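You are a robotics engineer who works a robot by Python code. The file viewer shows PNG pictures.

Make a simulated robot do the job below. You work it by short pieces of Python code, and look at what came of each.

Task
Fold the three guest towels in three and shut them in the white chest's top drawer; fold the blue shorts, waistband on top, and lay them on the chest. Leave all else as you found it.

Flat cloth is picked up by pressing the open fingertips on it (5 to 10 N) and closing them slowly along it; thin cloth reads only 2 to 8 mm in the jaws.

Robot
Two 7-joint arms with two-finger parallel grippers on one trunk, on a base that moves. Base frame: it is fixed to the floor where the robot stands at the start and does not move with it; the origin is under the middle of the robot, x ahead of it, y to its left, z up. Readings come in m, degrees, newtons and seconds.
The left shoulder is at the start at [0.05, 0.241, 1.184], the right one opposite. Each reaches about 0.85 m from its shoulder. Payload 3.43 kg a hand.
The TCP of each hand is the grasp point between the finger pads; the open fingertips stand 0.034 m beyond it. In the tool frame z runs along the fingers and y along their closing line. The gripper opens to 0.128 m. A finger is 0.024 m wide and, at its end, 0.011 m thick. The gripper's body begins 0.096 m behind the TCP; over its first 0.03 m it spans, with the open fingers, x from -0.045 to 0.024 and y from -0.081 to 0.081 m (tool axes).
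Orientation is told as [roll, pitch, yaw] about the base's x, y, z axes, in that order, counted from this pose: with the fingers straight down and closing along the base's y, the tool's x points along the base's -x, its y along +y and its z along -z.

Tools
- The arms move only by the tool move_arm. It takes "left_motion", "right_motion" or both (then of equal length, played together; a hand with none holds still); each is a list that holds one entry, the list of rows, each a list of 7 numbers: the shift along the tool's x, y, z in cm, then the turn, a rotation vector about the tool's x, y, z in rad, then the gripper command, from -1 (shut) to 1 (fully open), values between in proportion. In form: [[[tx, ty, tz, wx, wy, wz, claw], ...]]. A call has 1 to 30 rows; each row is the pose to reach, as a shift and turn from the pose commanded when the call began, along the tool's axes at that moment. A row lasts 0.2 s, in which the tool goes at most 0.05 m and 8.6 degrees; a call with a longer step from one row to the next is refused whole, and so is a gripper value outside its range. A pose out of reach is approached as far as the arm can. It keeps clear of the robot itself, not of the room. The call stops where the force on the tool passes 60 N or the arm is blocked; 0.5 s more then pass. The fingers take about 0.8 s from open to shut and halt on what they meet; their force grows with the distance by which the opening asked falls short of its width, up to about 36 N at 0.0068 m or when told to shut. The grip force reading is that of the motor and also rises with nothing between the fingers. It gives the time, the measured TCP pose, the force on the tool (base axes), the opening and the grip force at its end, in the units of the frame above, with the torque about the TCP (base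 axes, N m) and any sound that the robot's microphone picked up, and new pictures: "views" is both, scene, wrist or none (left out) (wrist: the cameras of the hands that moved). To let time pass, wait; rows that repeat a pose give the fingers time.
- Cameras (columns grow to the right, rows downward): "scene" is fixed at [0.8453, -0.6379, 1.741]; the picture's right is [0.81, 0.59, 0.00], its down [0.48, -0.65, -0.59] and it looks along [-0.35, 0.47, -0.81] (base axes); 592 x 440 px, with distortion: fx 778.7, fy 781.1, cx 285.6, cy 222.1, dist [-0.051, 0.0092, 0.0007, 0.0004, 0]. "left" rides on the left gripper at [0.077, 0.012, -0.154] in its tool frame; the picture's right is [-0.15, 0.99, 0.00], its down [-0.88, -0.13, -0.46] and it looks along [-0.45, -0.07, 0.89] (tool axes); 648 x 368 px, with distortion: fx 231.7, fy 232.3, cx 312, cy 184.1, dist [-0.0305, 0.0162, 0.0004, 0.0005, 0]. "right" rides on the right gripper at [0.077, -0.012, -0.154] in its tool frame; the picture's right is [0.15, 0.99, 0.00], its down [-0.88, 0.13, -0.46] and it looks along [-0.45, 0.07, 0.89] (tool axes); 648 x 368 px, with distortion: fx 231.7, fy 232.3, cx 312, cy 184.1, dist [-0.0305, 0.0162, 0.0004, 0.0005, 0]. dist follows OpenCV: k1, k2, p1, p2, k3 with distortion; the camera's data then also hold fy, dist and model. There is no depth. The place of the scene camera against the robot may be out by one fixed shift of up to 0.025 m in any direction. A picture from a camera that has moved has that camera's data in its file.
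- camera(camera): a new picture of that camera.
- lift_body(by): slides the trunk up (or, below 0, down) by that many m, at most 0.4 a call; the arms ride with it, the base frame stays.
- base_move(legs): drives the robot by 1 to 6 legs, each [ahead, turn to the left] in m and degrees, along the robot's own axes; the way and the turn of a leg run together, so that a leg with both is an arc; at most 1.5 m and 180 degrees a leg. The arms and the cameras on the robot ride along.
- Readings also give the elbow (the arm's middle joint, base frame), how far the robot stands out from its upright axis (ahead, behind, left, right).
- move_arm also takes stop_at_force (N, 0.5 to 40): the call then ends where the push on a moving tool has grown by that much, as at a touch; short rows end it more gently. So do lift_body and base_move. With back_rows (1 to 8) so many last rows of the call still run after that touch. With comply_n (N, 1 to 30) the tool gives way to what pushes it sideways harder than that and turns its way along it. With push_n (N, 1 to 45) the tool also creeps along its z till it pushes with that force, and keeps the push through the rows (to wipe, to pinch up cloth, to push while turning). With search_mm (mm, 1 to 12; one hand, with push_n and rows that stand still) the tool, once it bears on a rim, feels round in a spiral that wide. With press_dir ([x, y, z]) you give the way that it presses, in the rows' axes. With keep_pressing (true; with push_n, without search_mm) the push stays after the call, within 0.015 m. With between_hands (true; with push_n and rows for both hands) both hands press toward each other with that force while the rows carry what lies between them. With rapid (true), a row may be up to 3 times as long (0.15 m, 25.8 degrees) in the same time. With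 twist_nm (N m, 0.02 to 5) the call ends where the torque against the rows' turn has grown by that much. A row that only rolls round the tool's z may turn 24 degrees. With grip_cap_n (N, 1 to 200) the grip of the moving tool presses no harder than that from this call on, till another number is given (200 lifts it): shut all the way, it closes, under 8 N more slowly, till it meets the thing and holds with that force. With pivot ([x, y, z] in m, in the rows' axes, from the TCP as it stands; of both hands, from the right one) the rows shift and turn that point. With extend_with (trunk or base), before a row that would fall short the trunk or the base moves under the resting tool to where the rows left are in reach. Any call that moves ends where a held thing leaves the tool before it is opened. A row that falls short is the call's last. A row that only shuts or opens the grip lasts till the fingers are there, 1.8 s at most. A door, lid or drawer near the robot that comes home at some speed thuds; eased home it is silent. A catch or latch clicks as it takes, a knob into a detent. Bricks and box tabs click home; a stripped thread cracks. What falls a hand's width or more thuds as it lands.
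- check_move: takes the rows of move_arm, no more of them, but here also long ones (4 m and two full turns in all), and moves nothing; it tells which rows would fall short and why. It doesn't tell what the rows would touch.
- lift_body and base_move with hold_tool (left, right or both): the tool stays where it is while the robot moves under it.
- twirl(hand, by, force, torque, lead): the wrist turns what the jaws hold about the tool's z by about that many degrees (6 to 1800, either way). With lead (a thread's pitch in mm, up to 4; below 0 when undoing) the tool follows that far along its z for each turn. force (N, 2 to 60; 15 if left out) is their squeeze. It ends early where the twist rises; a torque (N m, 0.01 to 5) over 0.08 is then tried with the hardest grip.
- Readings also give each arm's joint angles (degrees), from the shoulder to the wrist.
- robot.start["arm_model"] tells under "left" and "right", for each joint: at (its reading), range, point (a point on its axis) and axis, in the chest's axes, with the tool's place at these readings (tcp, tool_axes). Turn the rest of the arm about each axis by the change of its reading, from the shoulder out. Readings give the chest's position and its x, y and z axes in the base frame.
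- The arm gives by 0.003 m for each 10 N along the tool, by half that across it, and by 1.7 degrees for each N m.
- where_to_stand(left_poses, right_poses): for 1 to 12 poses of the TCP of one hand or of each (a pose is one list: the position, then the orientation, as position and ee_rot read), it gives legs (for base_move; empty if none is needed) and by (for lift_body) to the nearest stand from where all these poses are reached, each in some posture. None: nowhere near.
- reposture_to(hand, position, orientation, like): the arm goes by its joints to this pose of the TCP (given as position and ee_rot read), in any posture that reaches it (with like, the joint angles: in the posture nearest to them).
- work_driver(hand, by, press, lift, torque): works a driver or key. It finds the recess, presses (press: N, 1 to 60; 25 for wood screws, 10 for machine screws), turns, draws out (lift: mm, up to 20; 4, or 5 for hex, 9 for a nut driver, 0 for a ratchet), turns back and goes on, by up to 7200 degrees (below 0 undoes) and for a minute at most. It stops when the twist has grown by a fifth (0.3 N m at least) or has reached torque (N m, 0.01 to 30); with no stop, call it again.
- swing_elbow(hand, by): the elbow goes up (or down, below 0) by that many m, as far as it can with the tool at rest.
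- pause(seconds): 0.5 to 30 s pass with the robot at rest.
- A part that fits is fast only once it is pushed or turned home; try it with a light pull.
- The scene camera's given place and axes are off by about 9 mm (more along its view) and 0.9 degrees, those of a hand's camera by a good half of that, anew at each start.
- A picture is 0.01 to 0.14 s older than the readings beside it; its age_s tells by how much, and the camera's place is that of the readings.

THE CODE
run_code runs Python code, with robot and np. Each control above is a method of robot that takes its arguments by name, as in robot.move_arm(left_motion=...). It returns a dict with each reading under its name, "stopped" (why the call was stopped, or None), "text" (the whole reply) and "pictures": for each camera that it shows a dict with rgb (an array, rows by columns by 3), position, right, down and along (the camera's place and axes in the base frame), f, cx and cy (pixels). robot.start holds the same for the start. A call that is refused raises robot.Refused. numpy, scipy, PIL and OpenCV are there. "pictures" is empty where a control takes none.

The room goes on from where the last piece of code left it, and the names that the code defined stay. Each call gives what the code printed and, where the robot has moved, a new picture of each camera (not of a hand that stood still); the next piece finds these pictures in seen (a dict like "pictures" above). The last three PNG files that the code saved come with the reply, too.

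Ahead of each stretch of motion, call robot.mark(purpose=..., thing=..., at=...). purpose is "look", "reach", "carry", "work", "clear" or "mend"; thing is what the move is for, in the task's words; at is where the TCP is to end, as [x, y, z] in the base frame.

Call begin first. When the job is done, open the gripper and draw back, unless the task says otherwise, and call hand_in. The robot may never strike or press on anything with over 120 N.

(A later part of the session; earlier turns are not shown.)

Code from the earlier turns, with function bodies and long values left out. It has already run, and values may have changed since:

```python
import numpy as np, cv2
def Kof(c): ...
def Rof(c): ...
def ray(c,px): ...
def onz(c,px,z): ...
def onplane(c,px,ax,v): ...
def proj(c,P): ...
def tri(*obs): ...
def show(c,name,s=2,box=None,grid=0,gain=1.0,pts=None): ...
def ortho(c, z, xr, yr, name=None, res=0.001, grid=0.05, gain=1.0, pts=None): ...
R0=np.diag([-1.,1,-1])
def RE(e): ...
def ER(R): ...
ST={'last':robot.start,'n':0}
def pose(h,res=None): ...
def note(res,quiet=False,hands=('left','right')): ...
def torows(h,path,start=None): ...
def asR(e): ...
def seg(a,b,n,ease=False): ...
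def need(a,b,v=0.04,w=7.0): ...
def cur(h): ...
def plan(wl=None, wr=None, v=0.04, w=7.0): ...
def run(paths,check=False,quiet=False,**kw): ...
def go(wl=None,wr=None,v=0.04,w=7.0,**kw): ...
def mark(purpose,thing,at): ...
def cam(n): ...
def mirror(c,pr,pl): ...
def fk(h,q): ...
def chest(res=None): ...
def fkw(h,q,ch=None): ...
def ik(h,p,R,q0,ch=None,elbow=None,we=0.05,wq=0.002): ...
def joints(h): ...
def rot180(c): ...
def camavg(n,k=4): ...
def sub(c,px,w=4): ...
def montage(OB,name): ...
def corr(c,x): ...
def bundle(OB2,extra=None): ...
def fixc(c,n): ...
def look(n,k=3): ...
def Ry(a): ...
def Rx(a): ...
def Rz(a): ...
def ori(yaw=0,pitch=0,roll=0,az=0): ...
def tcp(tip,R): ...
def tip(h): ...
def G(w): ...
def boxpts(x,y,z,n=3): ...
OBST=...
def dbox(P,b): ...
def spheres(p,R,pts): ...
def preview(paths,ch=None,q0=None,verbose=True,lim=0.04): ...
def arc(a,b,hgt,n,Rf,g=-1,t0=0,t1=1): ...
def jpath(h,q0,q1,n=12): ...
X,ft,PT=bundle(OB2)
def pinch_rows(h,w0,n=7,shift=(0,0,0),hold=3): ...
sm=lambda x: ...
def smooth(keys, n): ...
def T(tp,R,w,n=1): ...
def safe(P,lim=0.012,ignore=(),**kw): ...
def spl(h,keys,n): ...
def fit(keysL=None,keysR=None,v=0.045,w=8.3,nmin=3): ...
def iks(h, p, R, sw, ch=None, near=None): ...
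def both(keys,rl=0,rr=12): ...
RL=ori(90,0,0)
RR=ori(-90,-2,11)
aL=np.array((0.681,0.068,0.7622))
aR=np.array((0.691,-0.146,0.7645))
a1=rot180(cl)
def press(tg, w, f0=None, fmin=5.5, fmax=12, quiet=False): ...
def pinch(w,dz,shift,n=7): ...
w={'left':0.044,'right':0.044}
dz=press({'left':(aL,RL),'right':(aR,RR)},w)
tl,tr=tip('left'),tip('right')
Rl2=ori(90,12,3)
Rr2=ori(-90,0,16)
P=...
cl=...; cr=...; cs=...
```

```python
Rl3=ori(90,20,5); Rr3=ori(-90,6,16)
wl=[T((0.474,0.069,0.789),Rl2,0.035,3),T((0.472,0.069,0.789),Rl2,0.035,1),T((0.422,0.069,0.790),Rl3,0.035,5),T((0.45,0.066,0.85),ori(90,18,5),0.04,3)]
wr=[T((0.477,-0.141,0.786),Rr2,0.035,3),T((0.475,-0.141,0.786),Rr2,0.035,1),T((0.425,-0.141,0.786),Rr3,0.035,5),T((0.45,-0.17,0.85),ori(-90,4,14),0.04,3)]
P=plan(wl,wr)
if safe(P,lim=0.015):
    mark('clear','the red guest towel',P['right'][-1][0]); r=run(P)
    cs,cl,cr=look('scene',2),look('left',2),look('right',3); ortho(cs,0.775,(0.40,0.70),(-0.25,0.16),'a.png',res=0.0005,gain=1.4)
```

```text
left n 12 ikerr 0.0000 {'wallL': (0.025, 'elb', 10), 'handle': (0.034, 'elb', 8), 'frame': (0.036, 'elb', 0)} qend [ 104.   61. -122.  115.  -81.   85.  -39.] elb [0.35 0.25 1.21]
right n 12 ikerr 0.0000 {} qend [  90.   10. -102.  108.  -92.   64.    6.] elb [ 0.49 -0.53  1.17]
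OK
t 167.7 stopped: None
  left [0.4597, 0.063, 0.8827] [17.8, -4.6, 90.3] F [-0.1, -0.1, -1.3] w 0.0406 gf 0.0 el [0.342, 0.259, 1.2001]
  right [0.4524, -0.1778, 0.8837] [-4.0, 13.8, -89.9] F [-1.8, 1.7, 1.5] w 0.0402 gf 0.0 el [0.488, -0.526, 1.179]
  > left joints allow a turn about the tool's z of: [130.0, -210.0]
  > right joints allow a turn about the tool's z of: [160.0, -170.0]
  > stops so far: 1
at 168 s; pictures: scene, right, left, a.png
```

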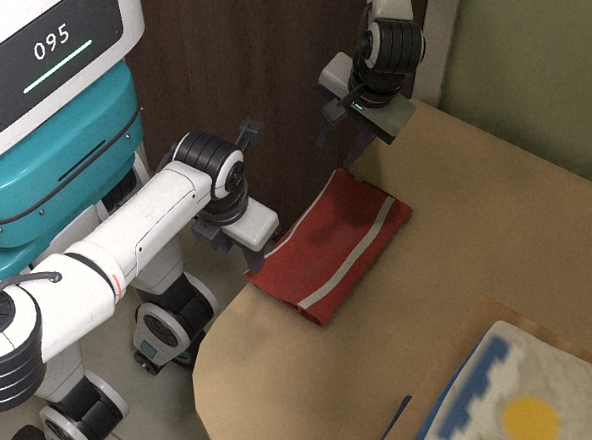

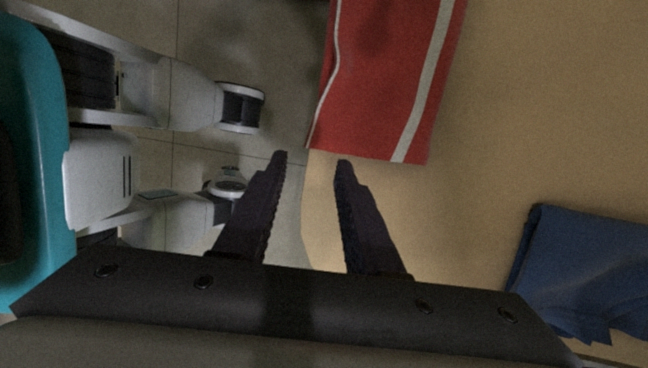

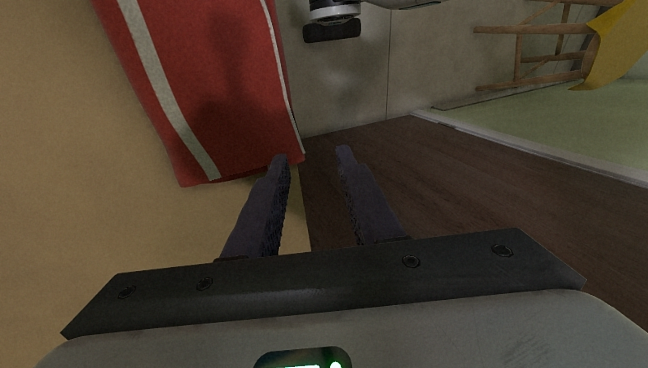

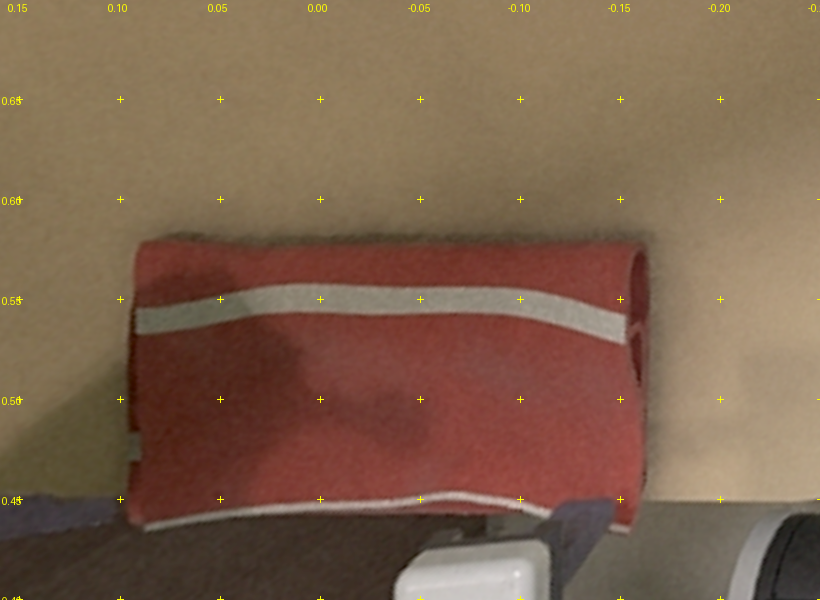

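```python
Rk=ori(0,-55)
KR=[((0.50,-0.42,0.87),ori(-55,-15,5),0.05),((0.56,-0.61,0.76),ori(-12,-45),0.06),((0.615,-0.639,0.665),Rk,0.06)]
KL=[((0.51,0.07,0.85),ori(45,12,2),0.045),((0.512,0.075,0.83),ori(0,10,0),0.048)]
P=fit(KL,KR)
if safe(P,lim=0.015):
    mark('reach',"the white chest's top drawer",P['right'][-1][0]); r=run(P)
    cl,cr=look('left',3),look('right',6); show(cr,'a.png',3,(130,60,540,368),grid=20,gain=1.2,pts=[PT['K1']])
```

```text
left n 19 ikerr 0.0000 {'wallL': (0.02, 'elb', 18), 'handle': (0.034, 'elb', 18), 'frame': (0.037, 'elb', 8)} qend [  96.   63. -114.  107.  -86.   79. -137.] elb [0.34 0.26 1.19]
right n 19 ikerr 0.0017 {} qend [ -19.   32.   -3.   94. -162.   18. -166.] elb [ 0.11 -0.65  0.92]
OK
t 175.2 stopped: None
  left [0.518, 0.0748, 0.8635] [0.3, 9.9, -0.1] F [-0.9, -0.2, -0.5] w 0.0464 gf 0.1 el [0.342, 0.26, 1.19]
  right [0.5864, -0.6388, 0.6846] [0.0, -55.0, 0.0] F [-3.5, 1.8, 2.7] w 0.0601 gf 0.1 el [0.112, -0.656, 0.926]
  > left joints allow a turn about the tool's z of: [30.0, -310.0]
  > right joints allow a turn about the tool's z of: [130.0, -10.0]
  > stops so far: 1
at 175 s; pictures: scene, right, left, a.png
```

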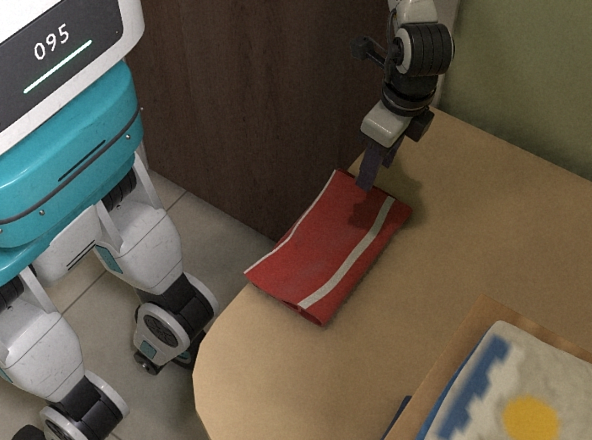

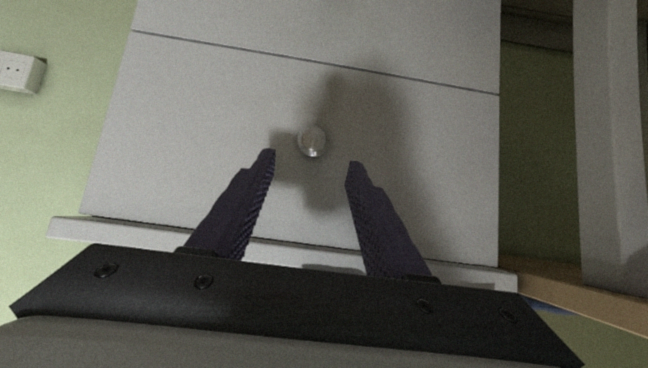

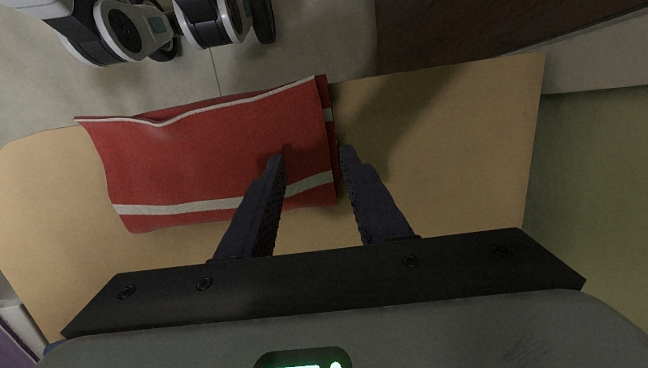

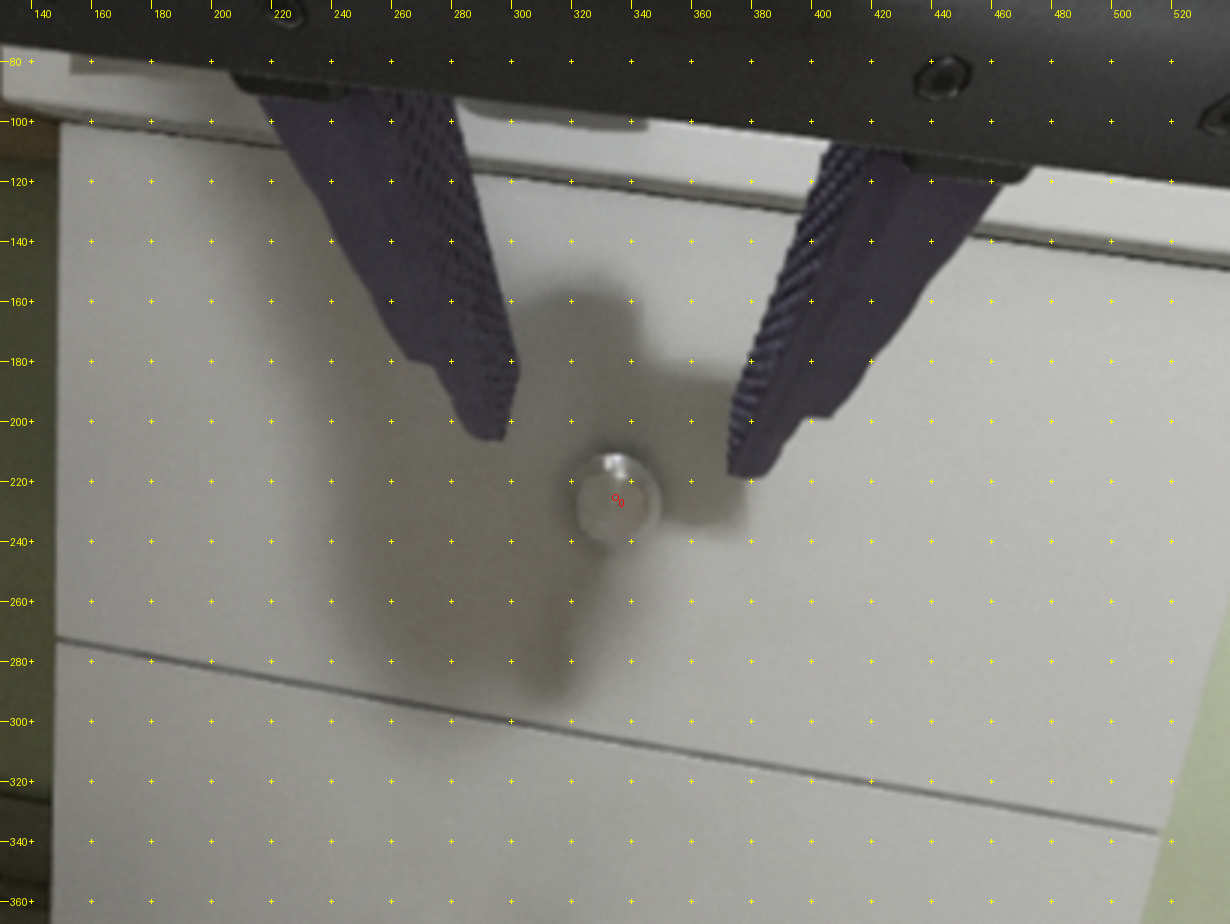

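```python
for px in [(148,272),(516,337),(150,101),(540,148)]: print(onplane(cr,px,0,0.692))
kt=np.array((0.674,-0.639,0.6185))
P=plan(None,[T(kt,Rk,0.055,4),T(kt,Rk,0,1)])
ext={'right':P['right']+seg(P['right'][-1],T(kt-[0.21,0,0],ori(-0,-40),0)[:3],12)}
safe(ext,ignore=('chest',)); preview(ext,lim=0.03);
```

```text
[ 0.692  -0.3982  0.5118]
[ 0.692  -0.8792  0.5103]
[ 0.692  -0.3964  0.734 ]
[ 0.692  -0.8502  0.7387]
right n 17 ikerr 0.0000 {} qend [ -40.   35.    2.  106. -162.   25. -163.] elb [ 0.03 -0.67  0.97]
OK
right ikerr 0.0000 {} 
   qend [ -40.   35.    2.  106. -162.   25. -163.] elbow [ 0.03 -0.67  0.97] q7 -168.0 -163.0 q6 12.0 25.0
at 175 s; pictures: scene
```

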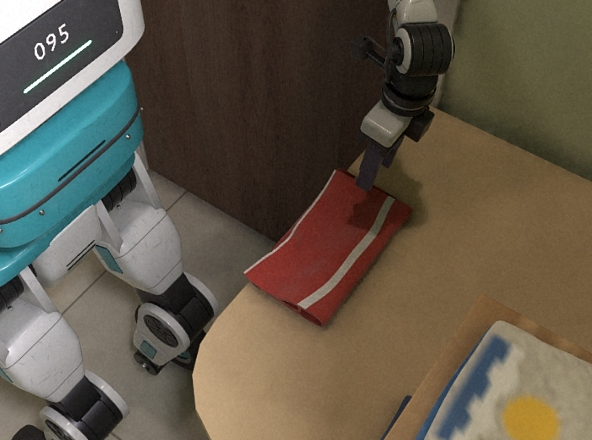

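```python
ext={'right':P['right']+seg(P['right'][-1],T(kt-[0.21,0,0],Rk,0)[:3],12)}
if safe(ext,ignore=('chest',)):
    mark('reach',"the white chest's top drawer",P['right'][-1][0]); r=run(P)
    if 0.02<r['right_grip_width']<0.04:
        p,R=pose('right'); mark('work',"the white chest's top drawer",p-[0.21,0,0])
        r=run({'right':seg(cur('right'),(p-[0.15,0,0],R,-1),12,ease=True)},comply_n=8)
        cr=look('right',3); show(cr,'a.png',2,gain=1.2)
```

```text
right n 17 ikerr 0.0030 {} qend [ -42.   28.    2.   96. -162.   -1. -170.] elb [ 0.01 -0.63  0.96]
OK
t 177.2 stopped: None
  right [0.6466, -0.638, 0.6377] [0.2, -55.0, -0.1] F [-2.9, 4.4, 1.7] w 0.0343 gf 35.6 el [0.186, -0.645, 0.911]
  > right joints allow a turn about the tool's z of: [150.0, -10.0]
  > stops so far: 1
t 180.0 stopped: None
  right [0.4984, -0.6379, 0.6384] [0.4, -55.2, -0.3] F [0.3, 3.3, 1.2] w 0.0343 gf 36.5 el [0.053, -0.636, 0.937]
  > right joints allow a turn about the tool's z of: [180.0, 0.0]
  > stops so far: 1
at 180 s; pictures: scene, right, a.png
```

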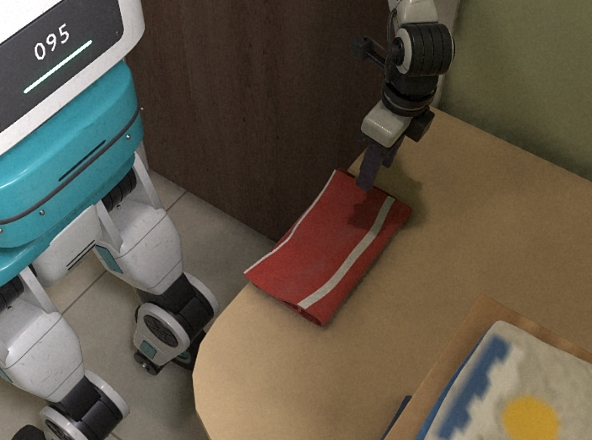

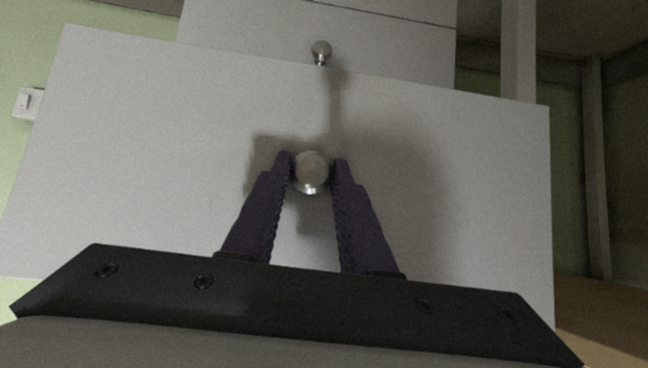

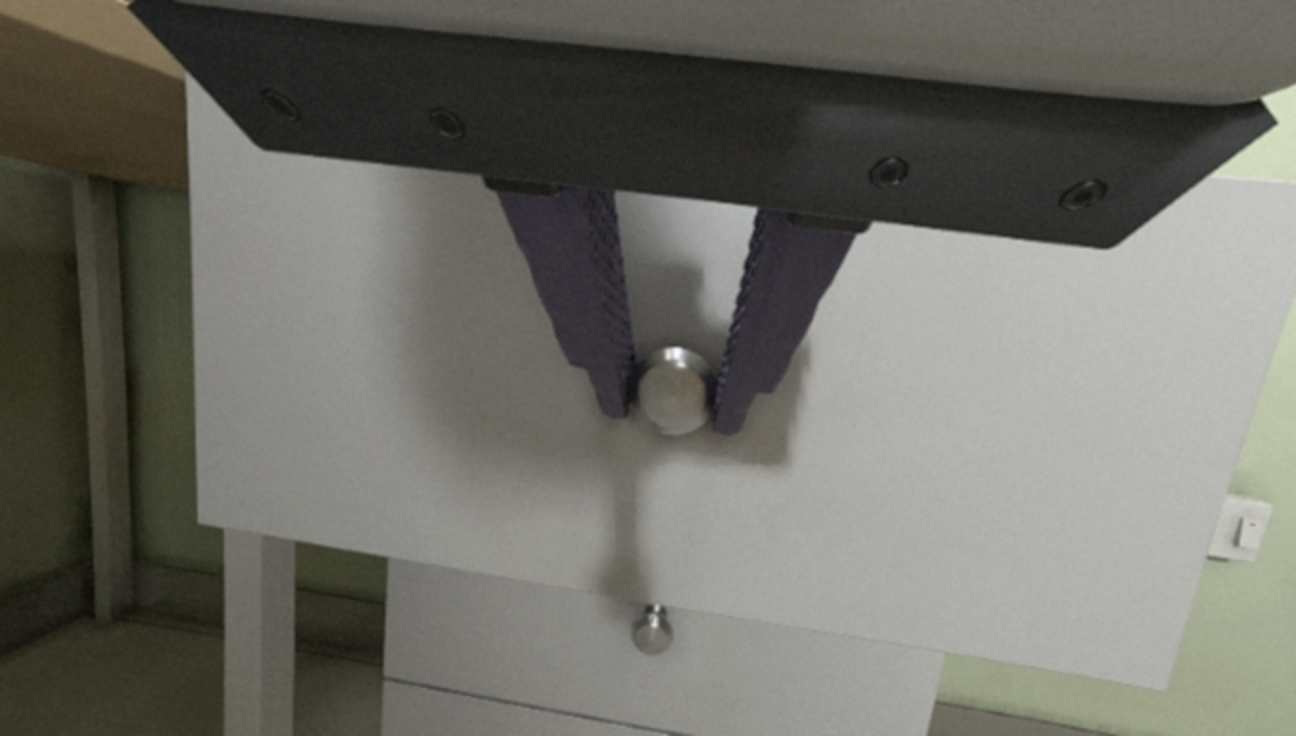

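```python
p,R=pose('right'); R2_=ori(0,-47); kc=p+0.018*R[:,2]
end=(kc-[0.082,0,0]-0.018*R2_[:,2],R2_,-1)
P={'right':seg(cur('right'),end,8)}
if safe(P,ignore=('chest',)):
    r=run(P,stop_at_force=10); print(tip('right'))
```

```text
right n 8 ikerr 0.0000 {} qend [ -45.   29.    4.  103. -162.   11. -169.] elb [ 0.   -0.64  0.98]
OK
t 183.6 stopped: None
  right [0.4196, -0.6376, 0.6404] [-0.2, -47.6, 0.2] F [4.6, 4.9, -1.7] w 0.0343 gf 36.2 el [0.001, -0.64, 0.975]
  > right joints allow a turn about the tool's z of: [150.0, 0.0]
  > stops so far: 1
[ 0.4447 -0.6376  0.6175]
at 184 s; pictures: scene, right
```

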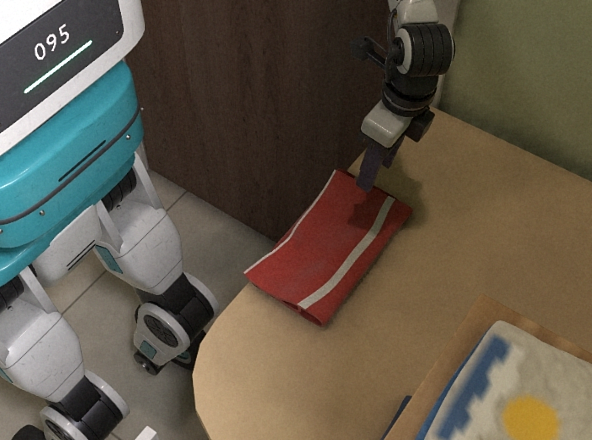

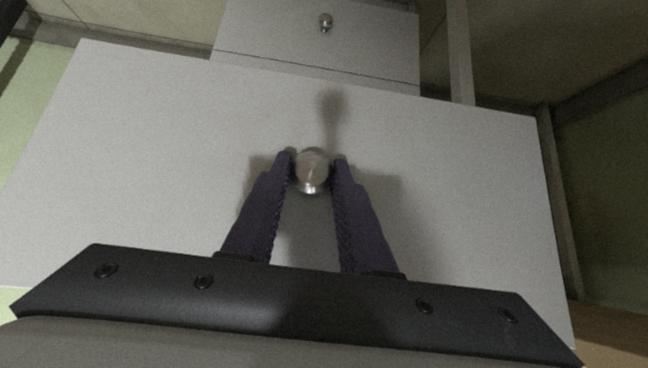

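```python
OBST['dfront']=((0.463,-0.88,0.51),(0.485,-0.397,0.736)); OBST['dleft']=((0.47,-0.43,0.52),(0.69,-0.405,0.72)); OBST['dright']=((0.47,-0.872,0.52),(0.69,-0.847,0.72))
t0=tip('right'); R=pose('right')[1]
P0=plan(None,[T(t0,R,0.06,2)])['right']
keys=[(t0,R,G(0.06)),((0.415,-0.638,0.66),ori(-3,-40),G(0.06)),((0.43,-0.62,0.80),ori(-8,-15),G(0.05)),((0.50,-0.55,0.88),ori(-10,-3),G(0.048))]
P1=smooth(keys,11); P2=smooth([keys[-1],((0.515,-0.33,0.87),ori(-5,0),G(0.048)),((0.512,-0.146,0.83),ori(0,0),G(0.048))],12)
safe({'right':P0+P1+P2})
```

```text
right n 25 ikerr 0.0000 {} qend [  60.   -8.  -73.   83. -123.  105.  -99.] elb [ 0.45 -0.43  1.03]
OK
at 184 s; pictures: scene
```

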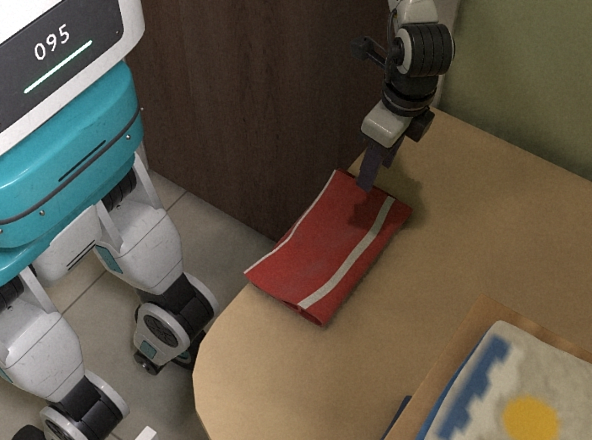

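```python
mark('reach','the red guest towel',P2[-1][0]); r=run({'right':P0+P1}); print(joints('right'))
DR=look('right',4); show(DR,'a.png',2,grid=20,gain=1.3)
P={'right':P2}
if safe(P): r=run(P); print(joints('right'))
cr,cl=look('right',4),look('left',3)
ortho(cr,0.772,(0.42,0.62),(-0.22,-0.06),'b.png',res=0.0003,grid=0.02,gain=1.4); ortho(cl,0.772,(0.42,0.62),(-0.02,0.14),'c.png',res=0.0003,grid=0.02,gain=1.4);
```

```text
t 187.6 stopped: None
  right [0.4984, -0.5506, 0.9128] [-0.1, -2.0, -10.0] F [-2.0, 2.1, 1.3] w 0.0503 gf 0.0 el [0.289, -0.749, 1.049]
  > right joints allow a turn about the tool's z of: [290.0, -50.0]
  > stops so far: 1
[  34.8   58.2  -31.1  124.8 -109.4  109.6 -121.9]
right n 12 ikerr 0.0000 {} qend [  60.   -8.  -73.   82. -123.  105. -100.] elb [ 0.45 -0.43  1.03]
OK
t 190.5 stopped: None
  right [0.5131, -0.1461, 0.8664] [0.1, 0.0, 0.0] F [-1.2, 0.9, 1.2] w 0.0503 gf 0.1 el [0.472, -0.444, 1.086]
  > right joints allow a turn about the tool's z of: [280.0, -80.0]
  > stops so far: 1
[  71.8   -5.3  -84.7   82.5 -108.9   94.3  -94.3]
at 190 s; pictures: scene, right, a.png, b.png, c.png
```

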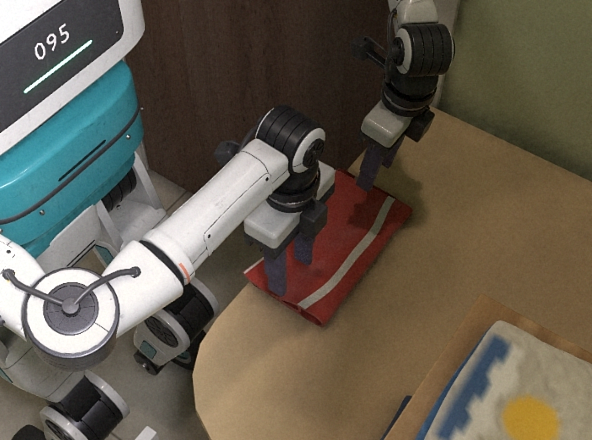

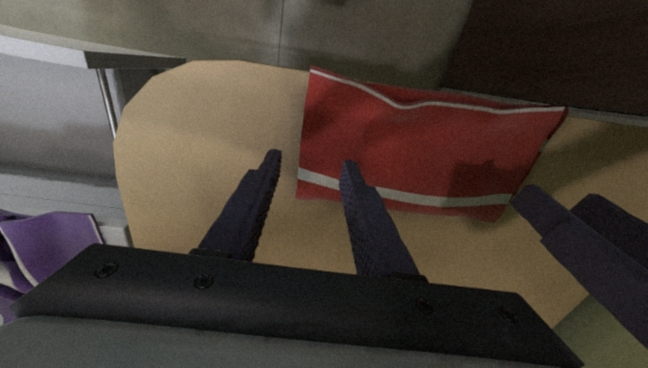

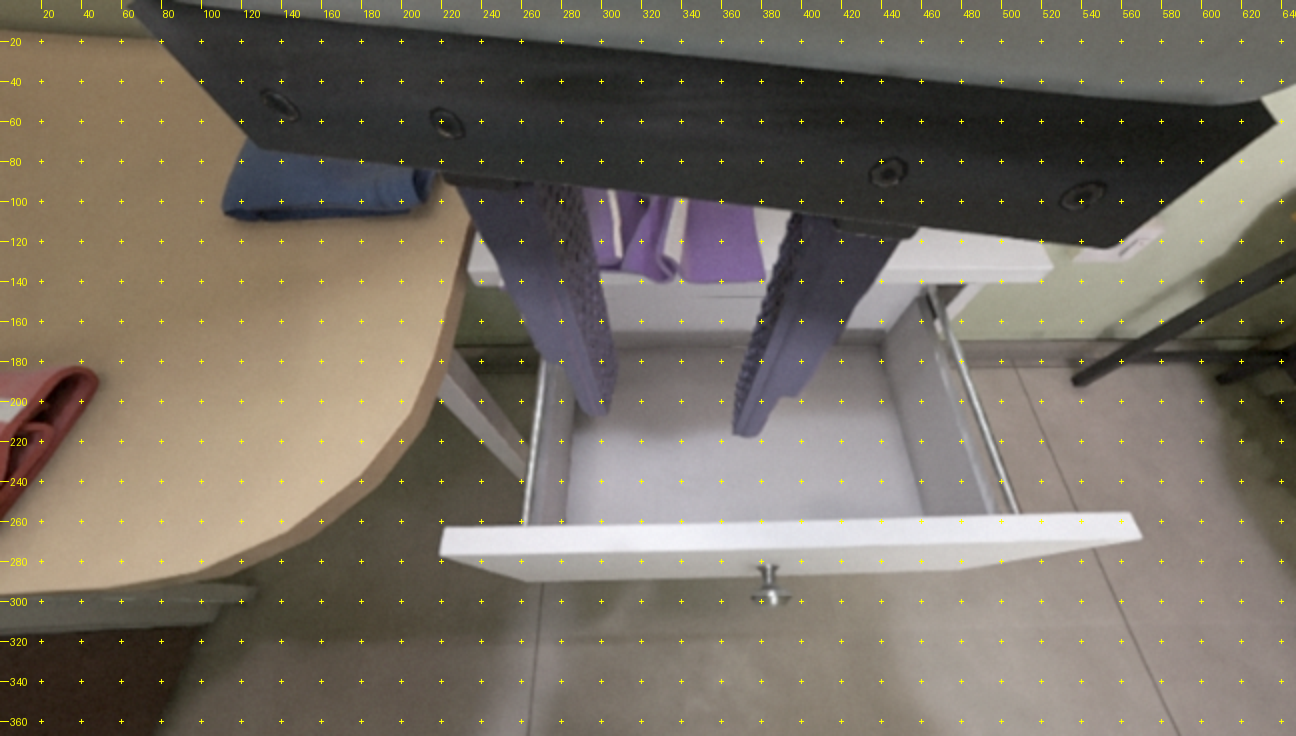

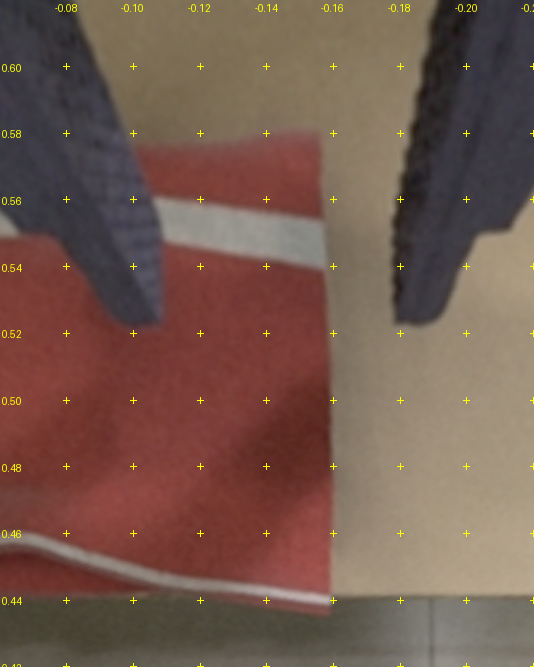

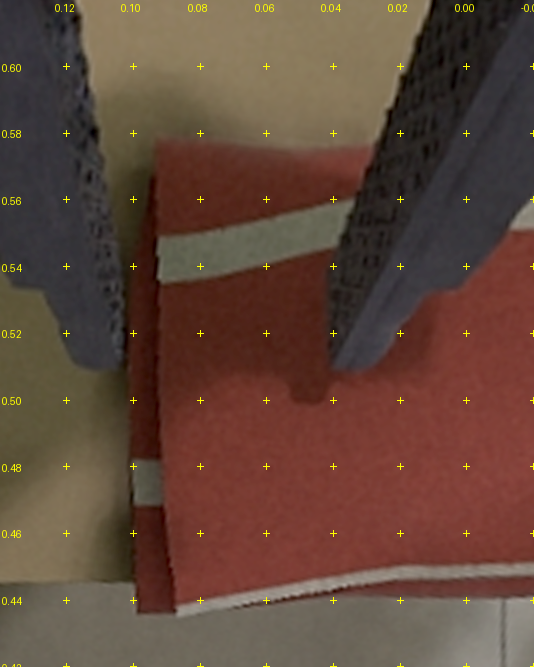

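```python
for nm,px,z in [('back right bottom',(442,173),0.53),('right bottom near',(461,257),0.53),('left bottom near',(283,261),0.53),('front top R',(564,256),0.735),('front top R outer',(570,268),0.735),('front top L',(221,263),0.735),('front top L outer',(220,277),0.735),('rail R',(508,255),0.68),('rail L',(262,261),0.68),('side top R',(495,255),0.62)]: print(nm,onz(DR,px,z))
mark('reach','the red guest towel',tcp((0.505,0.075,0.765),R0))
r=note(robot.swing_elbow(hand='left',by=0.07))
RL=ori(0,5,-4.5); RR=ori(0,0,4.5); w={'left':0.056,'right':0.054}
aL=np.array((0.505,0.075,0.7635)); aR=np.array((0.505,-0.140,0.7625))
P=plan([T(aL+[0,0,0.03],RL,w['left'],2)],[T(aR+[0,0,0.03],RR,w['right'],2)])
ext=plan([T(aL+[0,0,0.03],RL,w['left'],2),T(aL,RL,w['left'])],[T(aR+[0,0,0.03],RR,w['right'],2),T(aR,RR,w['right'])])
if safe(ext,lim=0.015):
    run(P,quiet=True); dz=press({'left':(aL,RL),'right':(aR,RR)},w); print(dz)
    cl,cr=look('left',3),look('right',4); show(cl,'left.png',4,(220,120,460,310),gain=1.6); show(cr,'right.png',4,(220,120,460,310),gain=1.6)
```

```text
back right bottom [ 0.7363 -0.8535  0.53  ]
right bottom near [ 0.5148 -0.842   0.53  ]
left bottom near [ 0.5151 -0.4435  0.53  ]
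front top R [ 0.4744 -0.8731  0.735 ]
front top R outer [ 0.4586 -0.873   0.735 ]
front top L [ 0.4752 -0.4003  0.735 ]
front top L outer [ 0.4577 -0.4026  0.735 ]
rail R [ 0.4879 -0.8364  0.68  ]
rail L [ 0.4874 -0.4391  0.68  ]
side top R [ 0.4999 -0.8577  0.62  ]
t 191.8 stopped: None
  left [0.5185, 0.075, 0.8633] [0.3, 9.8, 0.0] F [0.0, -0.1, -1.3] w 0.0464 gf 0.1 el [0.365, 0.231, 1.264]
  right [0.5133, -0.1467, 0.8663] [0.2, -0.1, 0.0] F [0.0, 0.4, 1.7] w 0.0503 gf 0.0 el [0.472, -0.445, 1.086]
  > stops so far: 1
left n 3 ikerr 0.0000 {'wallL': (0.025, 'elb', 1), 'frame': (0.039, 'elb', 2)} qend [ 109.   58. -145.  108.  -83.   51. -140.] elb [0.35 0.25 1.22]
right n 3 ikerr 0.0000 {} qend [  64.   -3.  -89.   82. -115.   84.  -95.] elb [ 0.46 -0.46  1.05]
OK
t 194.1 stopped: None
  left [0.508, 0.0773, 0.8013] [-4.6, 4.6, -0.1] F [-4.1, -0.3, 10.7] w 0.0554 gf 0.0 el [0.337, 0.262, 1.199]
  right [0.5046, -0.1419, 0.8006] [5.0, -0.1, 0.0] F [0.9, 1.2, 10.5] w 0.0542 gf 0.2 el [0.457, -0.459, 1.046]
  > left joints allow a turn about the tool's z of: [30.0, -310.0]
  > right joints allow a turn about the tool's z of: [290.0, -80.0]
  > stops so far: 1
press {'left': 12.799999999999999, 'right': 8.4} {'left': array([0.5053, 0.0746, 0.7675]), 'right': array([ 0.5047, -0.1389,  0.7667])}
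{'left': 0.0018549999999999997, 'right': 0.0003150000000000001}
at 194 s; pictures: scene, right, left, left.png, right.png
```

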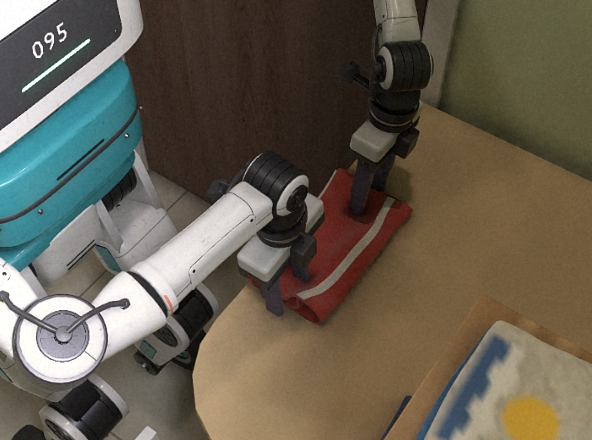

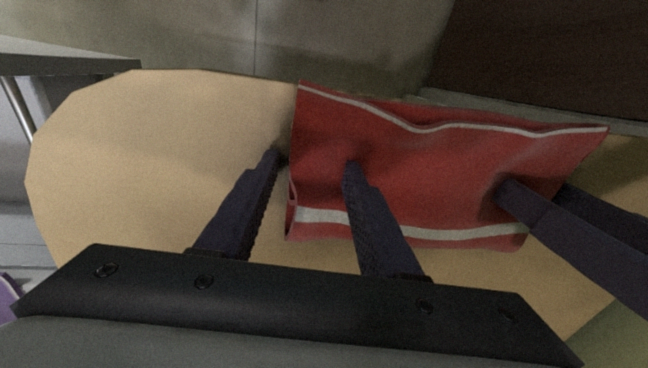

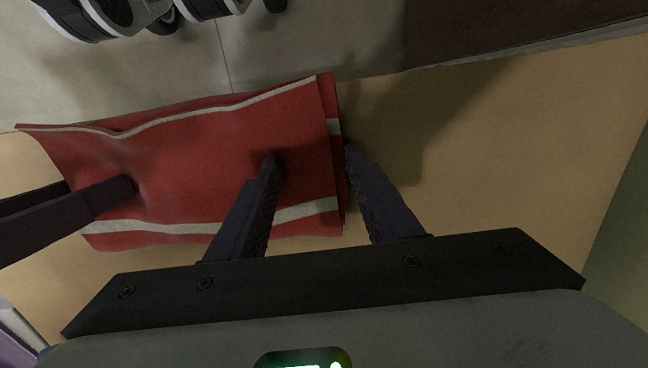

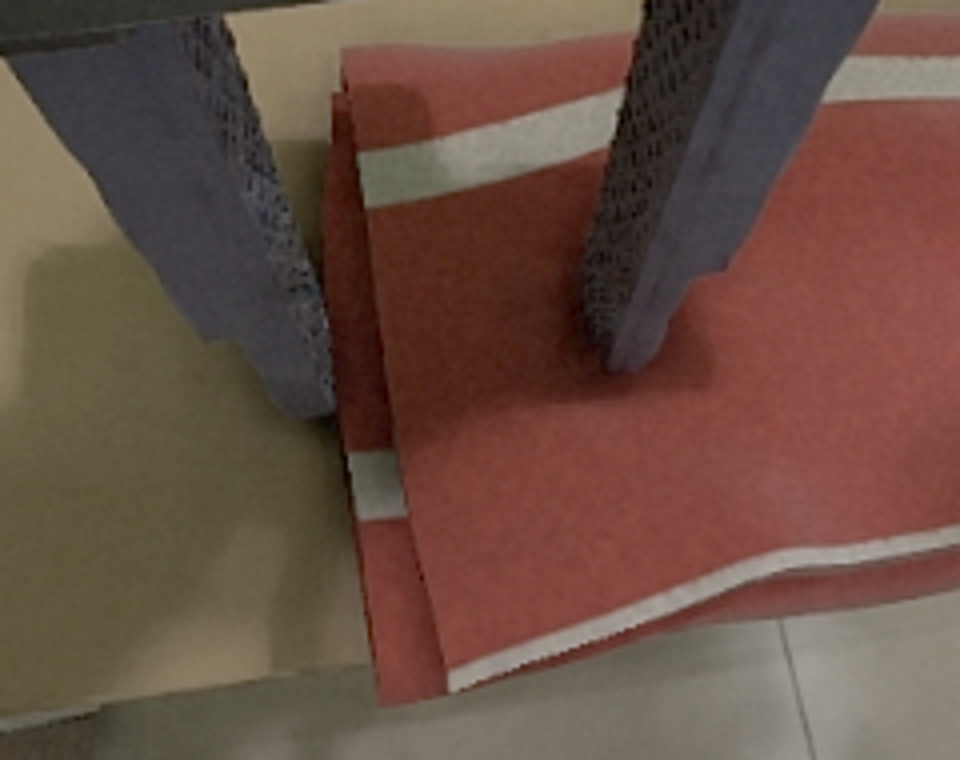

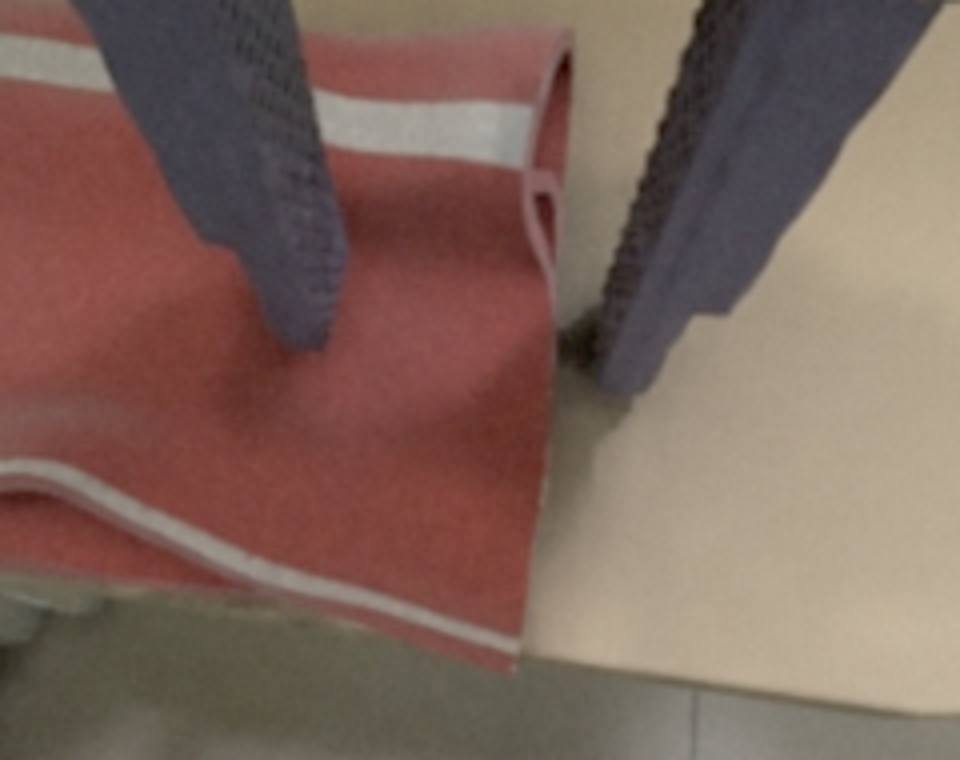

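```python
def sweep(h,w0,Rf,sgn,n=8,inward=0.0,dz=0.0):
    # the inner fingertip (on tool side sgn*y) stays put while the outer one sweeps in
    p,R=pose(h); q=p+0.034*R[:,2]+sgn*R[:,1]*w0/2; out=[]
    for i in range(-1,n+3):
        t=np.clip(i/n,0,1); tl=np.clip((i-1)/n,0,1); Rr=Rf(min(1,(i+2)/2),t); wv=max(0.012,w0*(1-tl))
        out.append((q+[0,0,dz]-sgn*Rr[:,1]*(wv/2+inward*tl)-0.034*Rr[:,2],Rr,G(w0*(1-t)) if t<1 else -1.))
    return out
P={'left':sweep('left',0.0555,lambda a,t:ori(0,4.6+3*a,-4.6-3.4*a-2*min(1,t*2.5)),-1,dz=0.001),'right':sweep('right',0.054,lambda a,t:ori(0,0,5+3.3*a+2*min(1,t*2.5)),1)}
if safe(P,lim=0.012):
    r=run(P)
    cl,cr=look('left',3),look('right',4); show(cl,'left.png',4,(220,120,460,310),gain=1.6); show(cr,'right.png',4,(220,120,460,310),gain=1.6)
```

```text
left n 12 ikerr 0.0000 {'wallL': (0.019, 'elb', 4), 'handle': (0.029, 'fore', 4), 'frame': (0.04, 'elb', 8)} qend [  99.   62. -131.  105.  -80.   57. -146.] elb [0.34 0.26 1.2 ]
right n 12 ikerr 0.0000 {} qend [  62.   -2.  -87.   83. -117.   80.  -97.] elb [ 0.45 -0.46  1.04]
OK
t 197.2 stopped: None
  left [0.5108, 0.0592, 0.8016] [-10.1, 7.4, -1.3] F [-0.9, -1.4, 5.2] w 0.0109 gf 36.2 el [0.337, 0.263, 1.179]
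  right [0.5054, -0.1258, 0.8033] [9.8, -0.3, 0.2] F [-0.5, -2.3, 14.1] w 0.0109 gf 35.8 el [0.456, -0.462, 1.039]
  > left joints allow a turn about the tool's z of: [20.0, -320.0]
  > right joints allow a turn about the tool's z of: [240.0, -80.0]
  > stops so far: 1
at 197 s; pictures: scene, right, left, left.png, right.png
```

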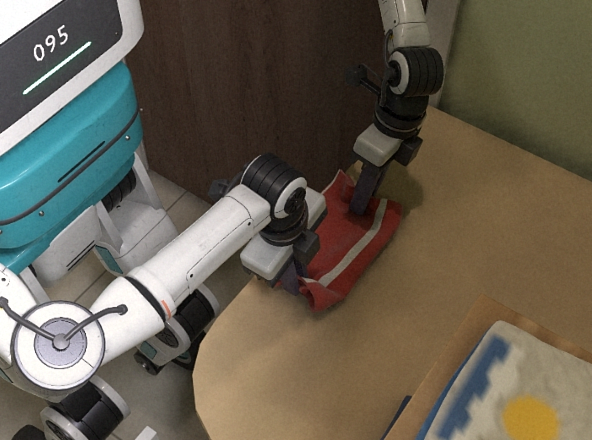

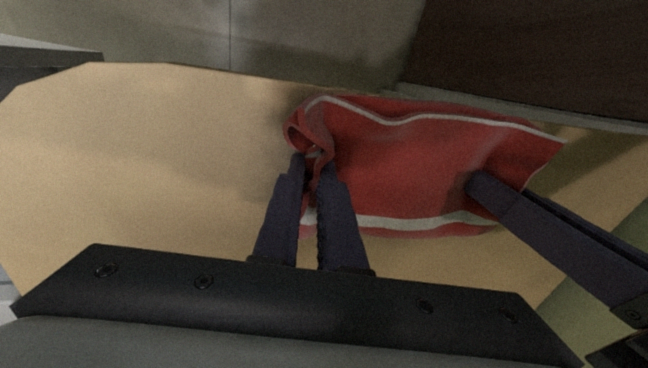

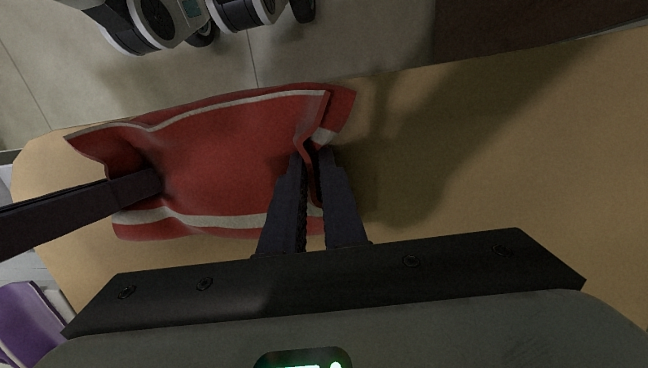

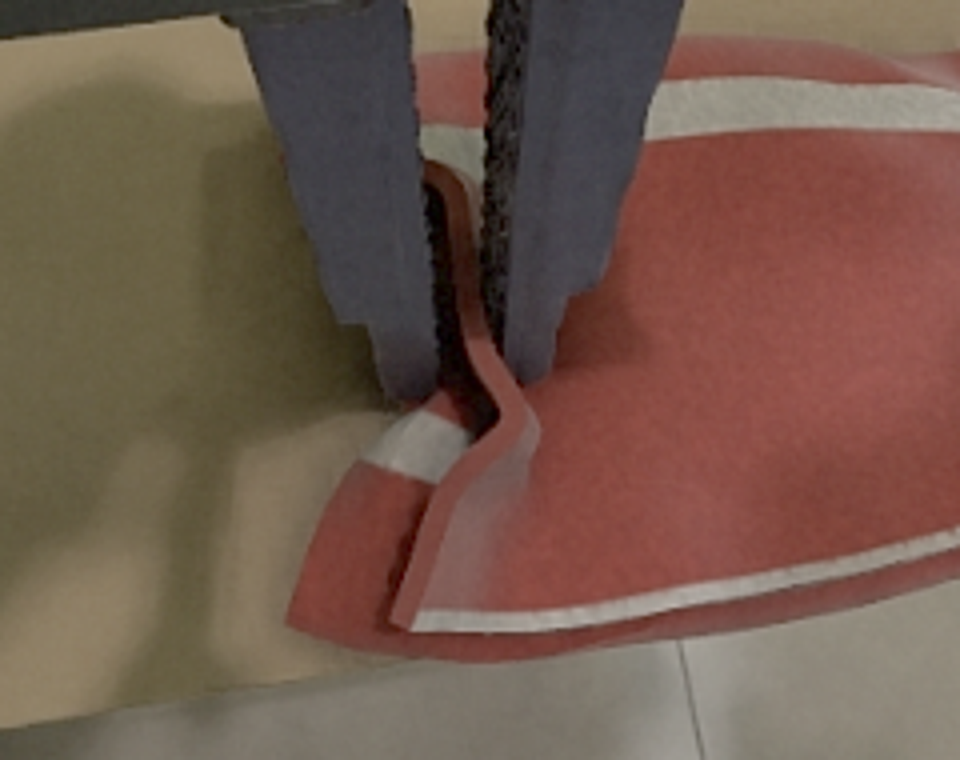

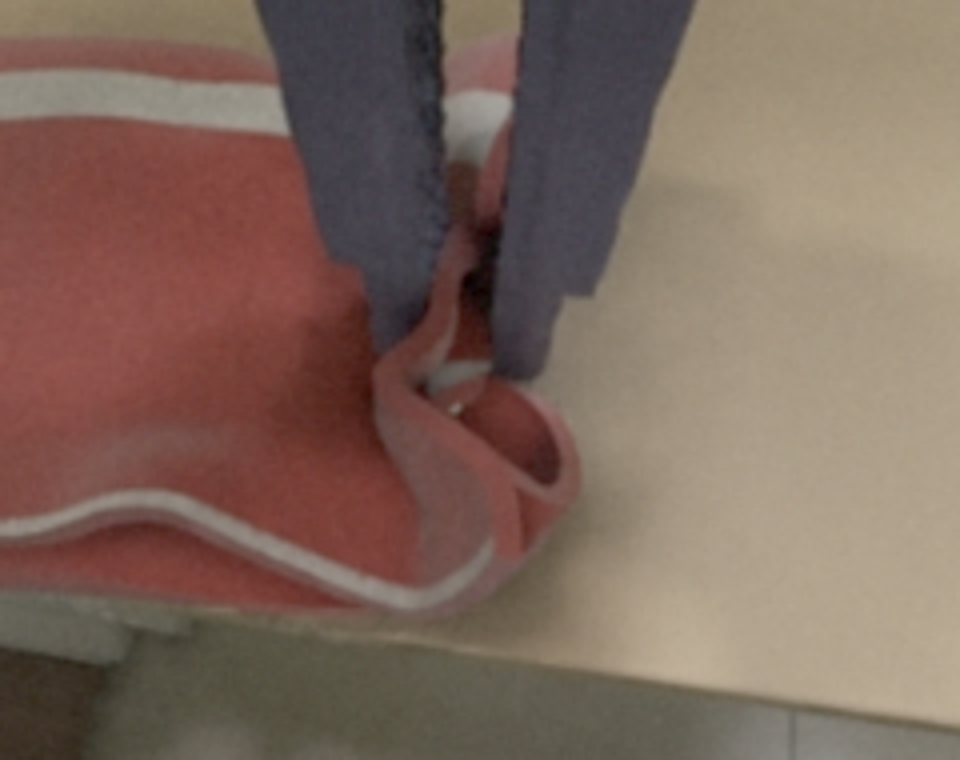

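```python
tl,tr=tip('left'),tip('right'); sp=np.linalg.norm(tl-tr); print(tl,tr,sp)
def pair(c,az,sp,rl=-7,rr=7,pl=0,pr=0):
    c=np.array(c,float); u=Rz(az)@np.array([0,1.,0])
    return (c+u*sp/2,ori(0,pl,rl,az),0),(c-u*sp/2,ori(0,pr,rr,az),0)
c0_=(tl+tr)/2
ks=[pair(c0_+[0.003,-0.005,0.05],0,sp,-9,9,5),pair((0.545,-0.16,0.87),11,sp+0.003,-7,7,2),pair((0.595,-0.307,0.885),25,sp+0.004)]
P=fit([k[0] for k in ks],[k[1] for k in ks],v=0.035)
if safe(P,lim=0.012):
    mark('carry','the red guest towel',P['right'][-1][0]); r=run(P); print(joints('left'),joints('right'))
    cl,cr=look('left',2),look('right',2); show(cl,'left.png',2,gain=1.4); show(cr,'right.png',2,gain=1.4)
```

```text
[0.5064 0.0533 0.7684] [ 0.5056 -0.12    0.7698] 0.17335659861893
left n 14 ikerr 0.0000 {'wallL': (0.01, 'elb', 2), 'handle': (0.03, 'elb', 0), 'frame': (0.04, 'elb', 5)} qend [ 104.   21. -111.  104.  -83.   65.  -75.] elb [0.47 0.08 1.24]
right n 14 ikerr 0.0000 {} qend [  76.   31.  -73.   86.  -97.   95. -153.] elb [ 0.44 -0.64  1.12]
NOT OK
at 197 s; pictures: scene
```

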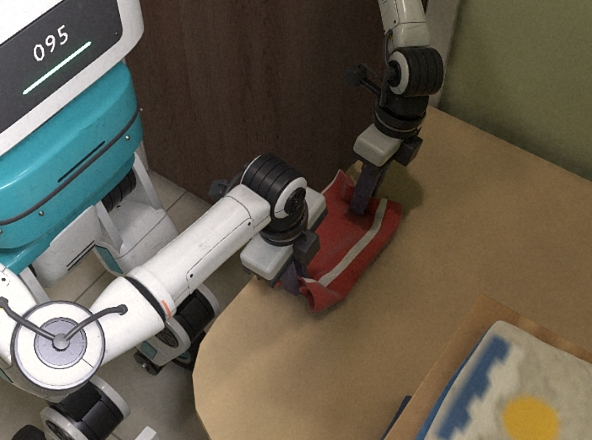

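```python
ks=[pair(c0_+[0.02,-0.025,0.04],1,sp,-8,9,7),pair((0.555,-0.17,0.87),11,sp+0.003,-7,7,3),pair((0.595,-0.307,0.885),25,sp+0.004)]
P=fit([k[0] for k in ks],[k[1] for k in ks],v=0.035)
Q=preview(P,verbose=False)
def CH(x,y,hd,z=1.183): return np.array([x,y,z]),Rz(hd)
OBST['dleft']=((0.47,-0.445,0.52),(0.69,-0.425,0.685)); OBST['dright']=((0.47,-0.852,0.52),(0.69,-0.832,0.685)); OBST['dfront']=((0.457,-0.875,0.51),(0.476,-0.40,0.736))
dn=[pair((0.585,-0.64,z),0,sp+0.004,-5,5) for z in np.linspace(0.885,0.575,9)]
D_={'left':[T(*k[0])[:3] for k in dn],'right':[T(*k[1])[:3] for k in dn]}
preview(D_,ch=CH(0.19,-0.396,-25),q0={h:Q[h][-1][0] for h in Q})
if safe(P,lim=0.012):
    mark('carry','the red guest towel',P['right'][-1][0]); r=run(P); print(joints('left'),joints('right'))
    cl,cr=look('left',2),look('right',2); show(cl,'left.png',2,gain=1.4); show(cr,'right.png',2,gain=1.4)
```

```text
left ikerr 0.0000 {'chest': (0.027, 'body', 7), 'dfront': (0.015, 'body', 8), 'dleft': (0.018, 'body', 8)} 
   qend [  67.    4. -127.   66. -100.   42.  -81.] elbow [ 0.6  -0.31  1.05] q7 -81.0 -73.0 q6 42.0 66.0
right ikerr 0.0001 {'chest': (0.027, 'body', 7), 'dfront': (0.015, 'body', 8), 'dright': (0.016, 'body', 8)} 
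   qend [  53.   14.  -90.   46. -106.   59. -170.] elbow [ 0.33 -0.79  1.  ] q7 -170.0 -150.0 q6 59.0 95.0
left n 12 ikerr 0.0000 {'wallL': (0.022, 'elb', 0), 'handle': (0.031, 'elb', 0), 'frame': (0.038, 'elb', 1)} qend [ 105.   20. -112.  104.  -82.   64.  -75.] elb [0.47 0.08 1.25]
right n 12 ikerr 0.0000 {} qend [  76.   31.  -74.   86.  -96.   95. -153.] elb [ 0.45 -0.64  1.12]
OK
t 200.2 stopped: None
  left [0.5544, -0.2235, 0.9151] [-6.9, 0.1, 24.8] F [-0.8, -1.6, -2.7] w 0.0101 gf 35.3 el [0.475, 0.08, 1.243]
  right [0.6336, -0.3902, 0.9117] [7.2, 0.5, 24.8] F [-1.1, 1.4, 1.5] w 0.0097 gf 32.3 el [0.446, -0.637, 1.12]
  > left joints allow a turn about the tool's z of: [90.0, -270.0]
  > right joints allow a turn about the tool's z of: [330.0, -20.0]
  > stops so far: 1
[ 103.3   20.3 -111.2  103.8  -83.1   64.6  -74.2] [  76.2   31.5  -75.9   85.3  -95.7   92.9 -152.9]
at 201 s; pictures: scene, right, left, left.png, right.png
```

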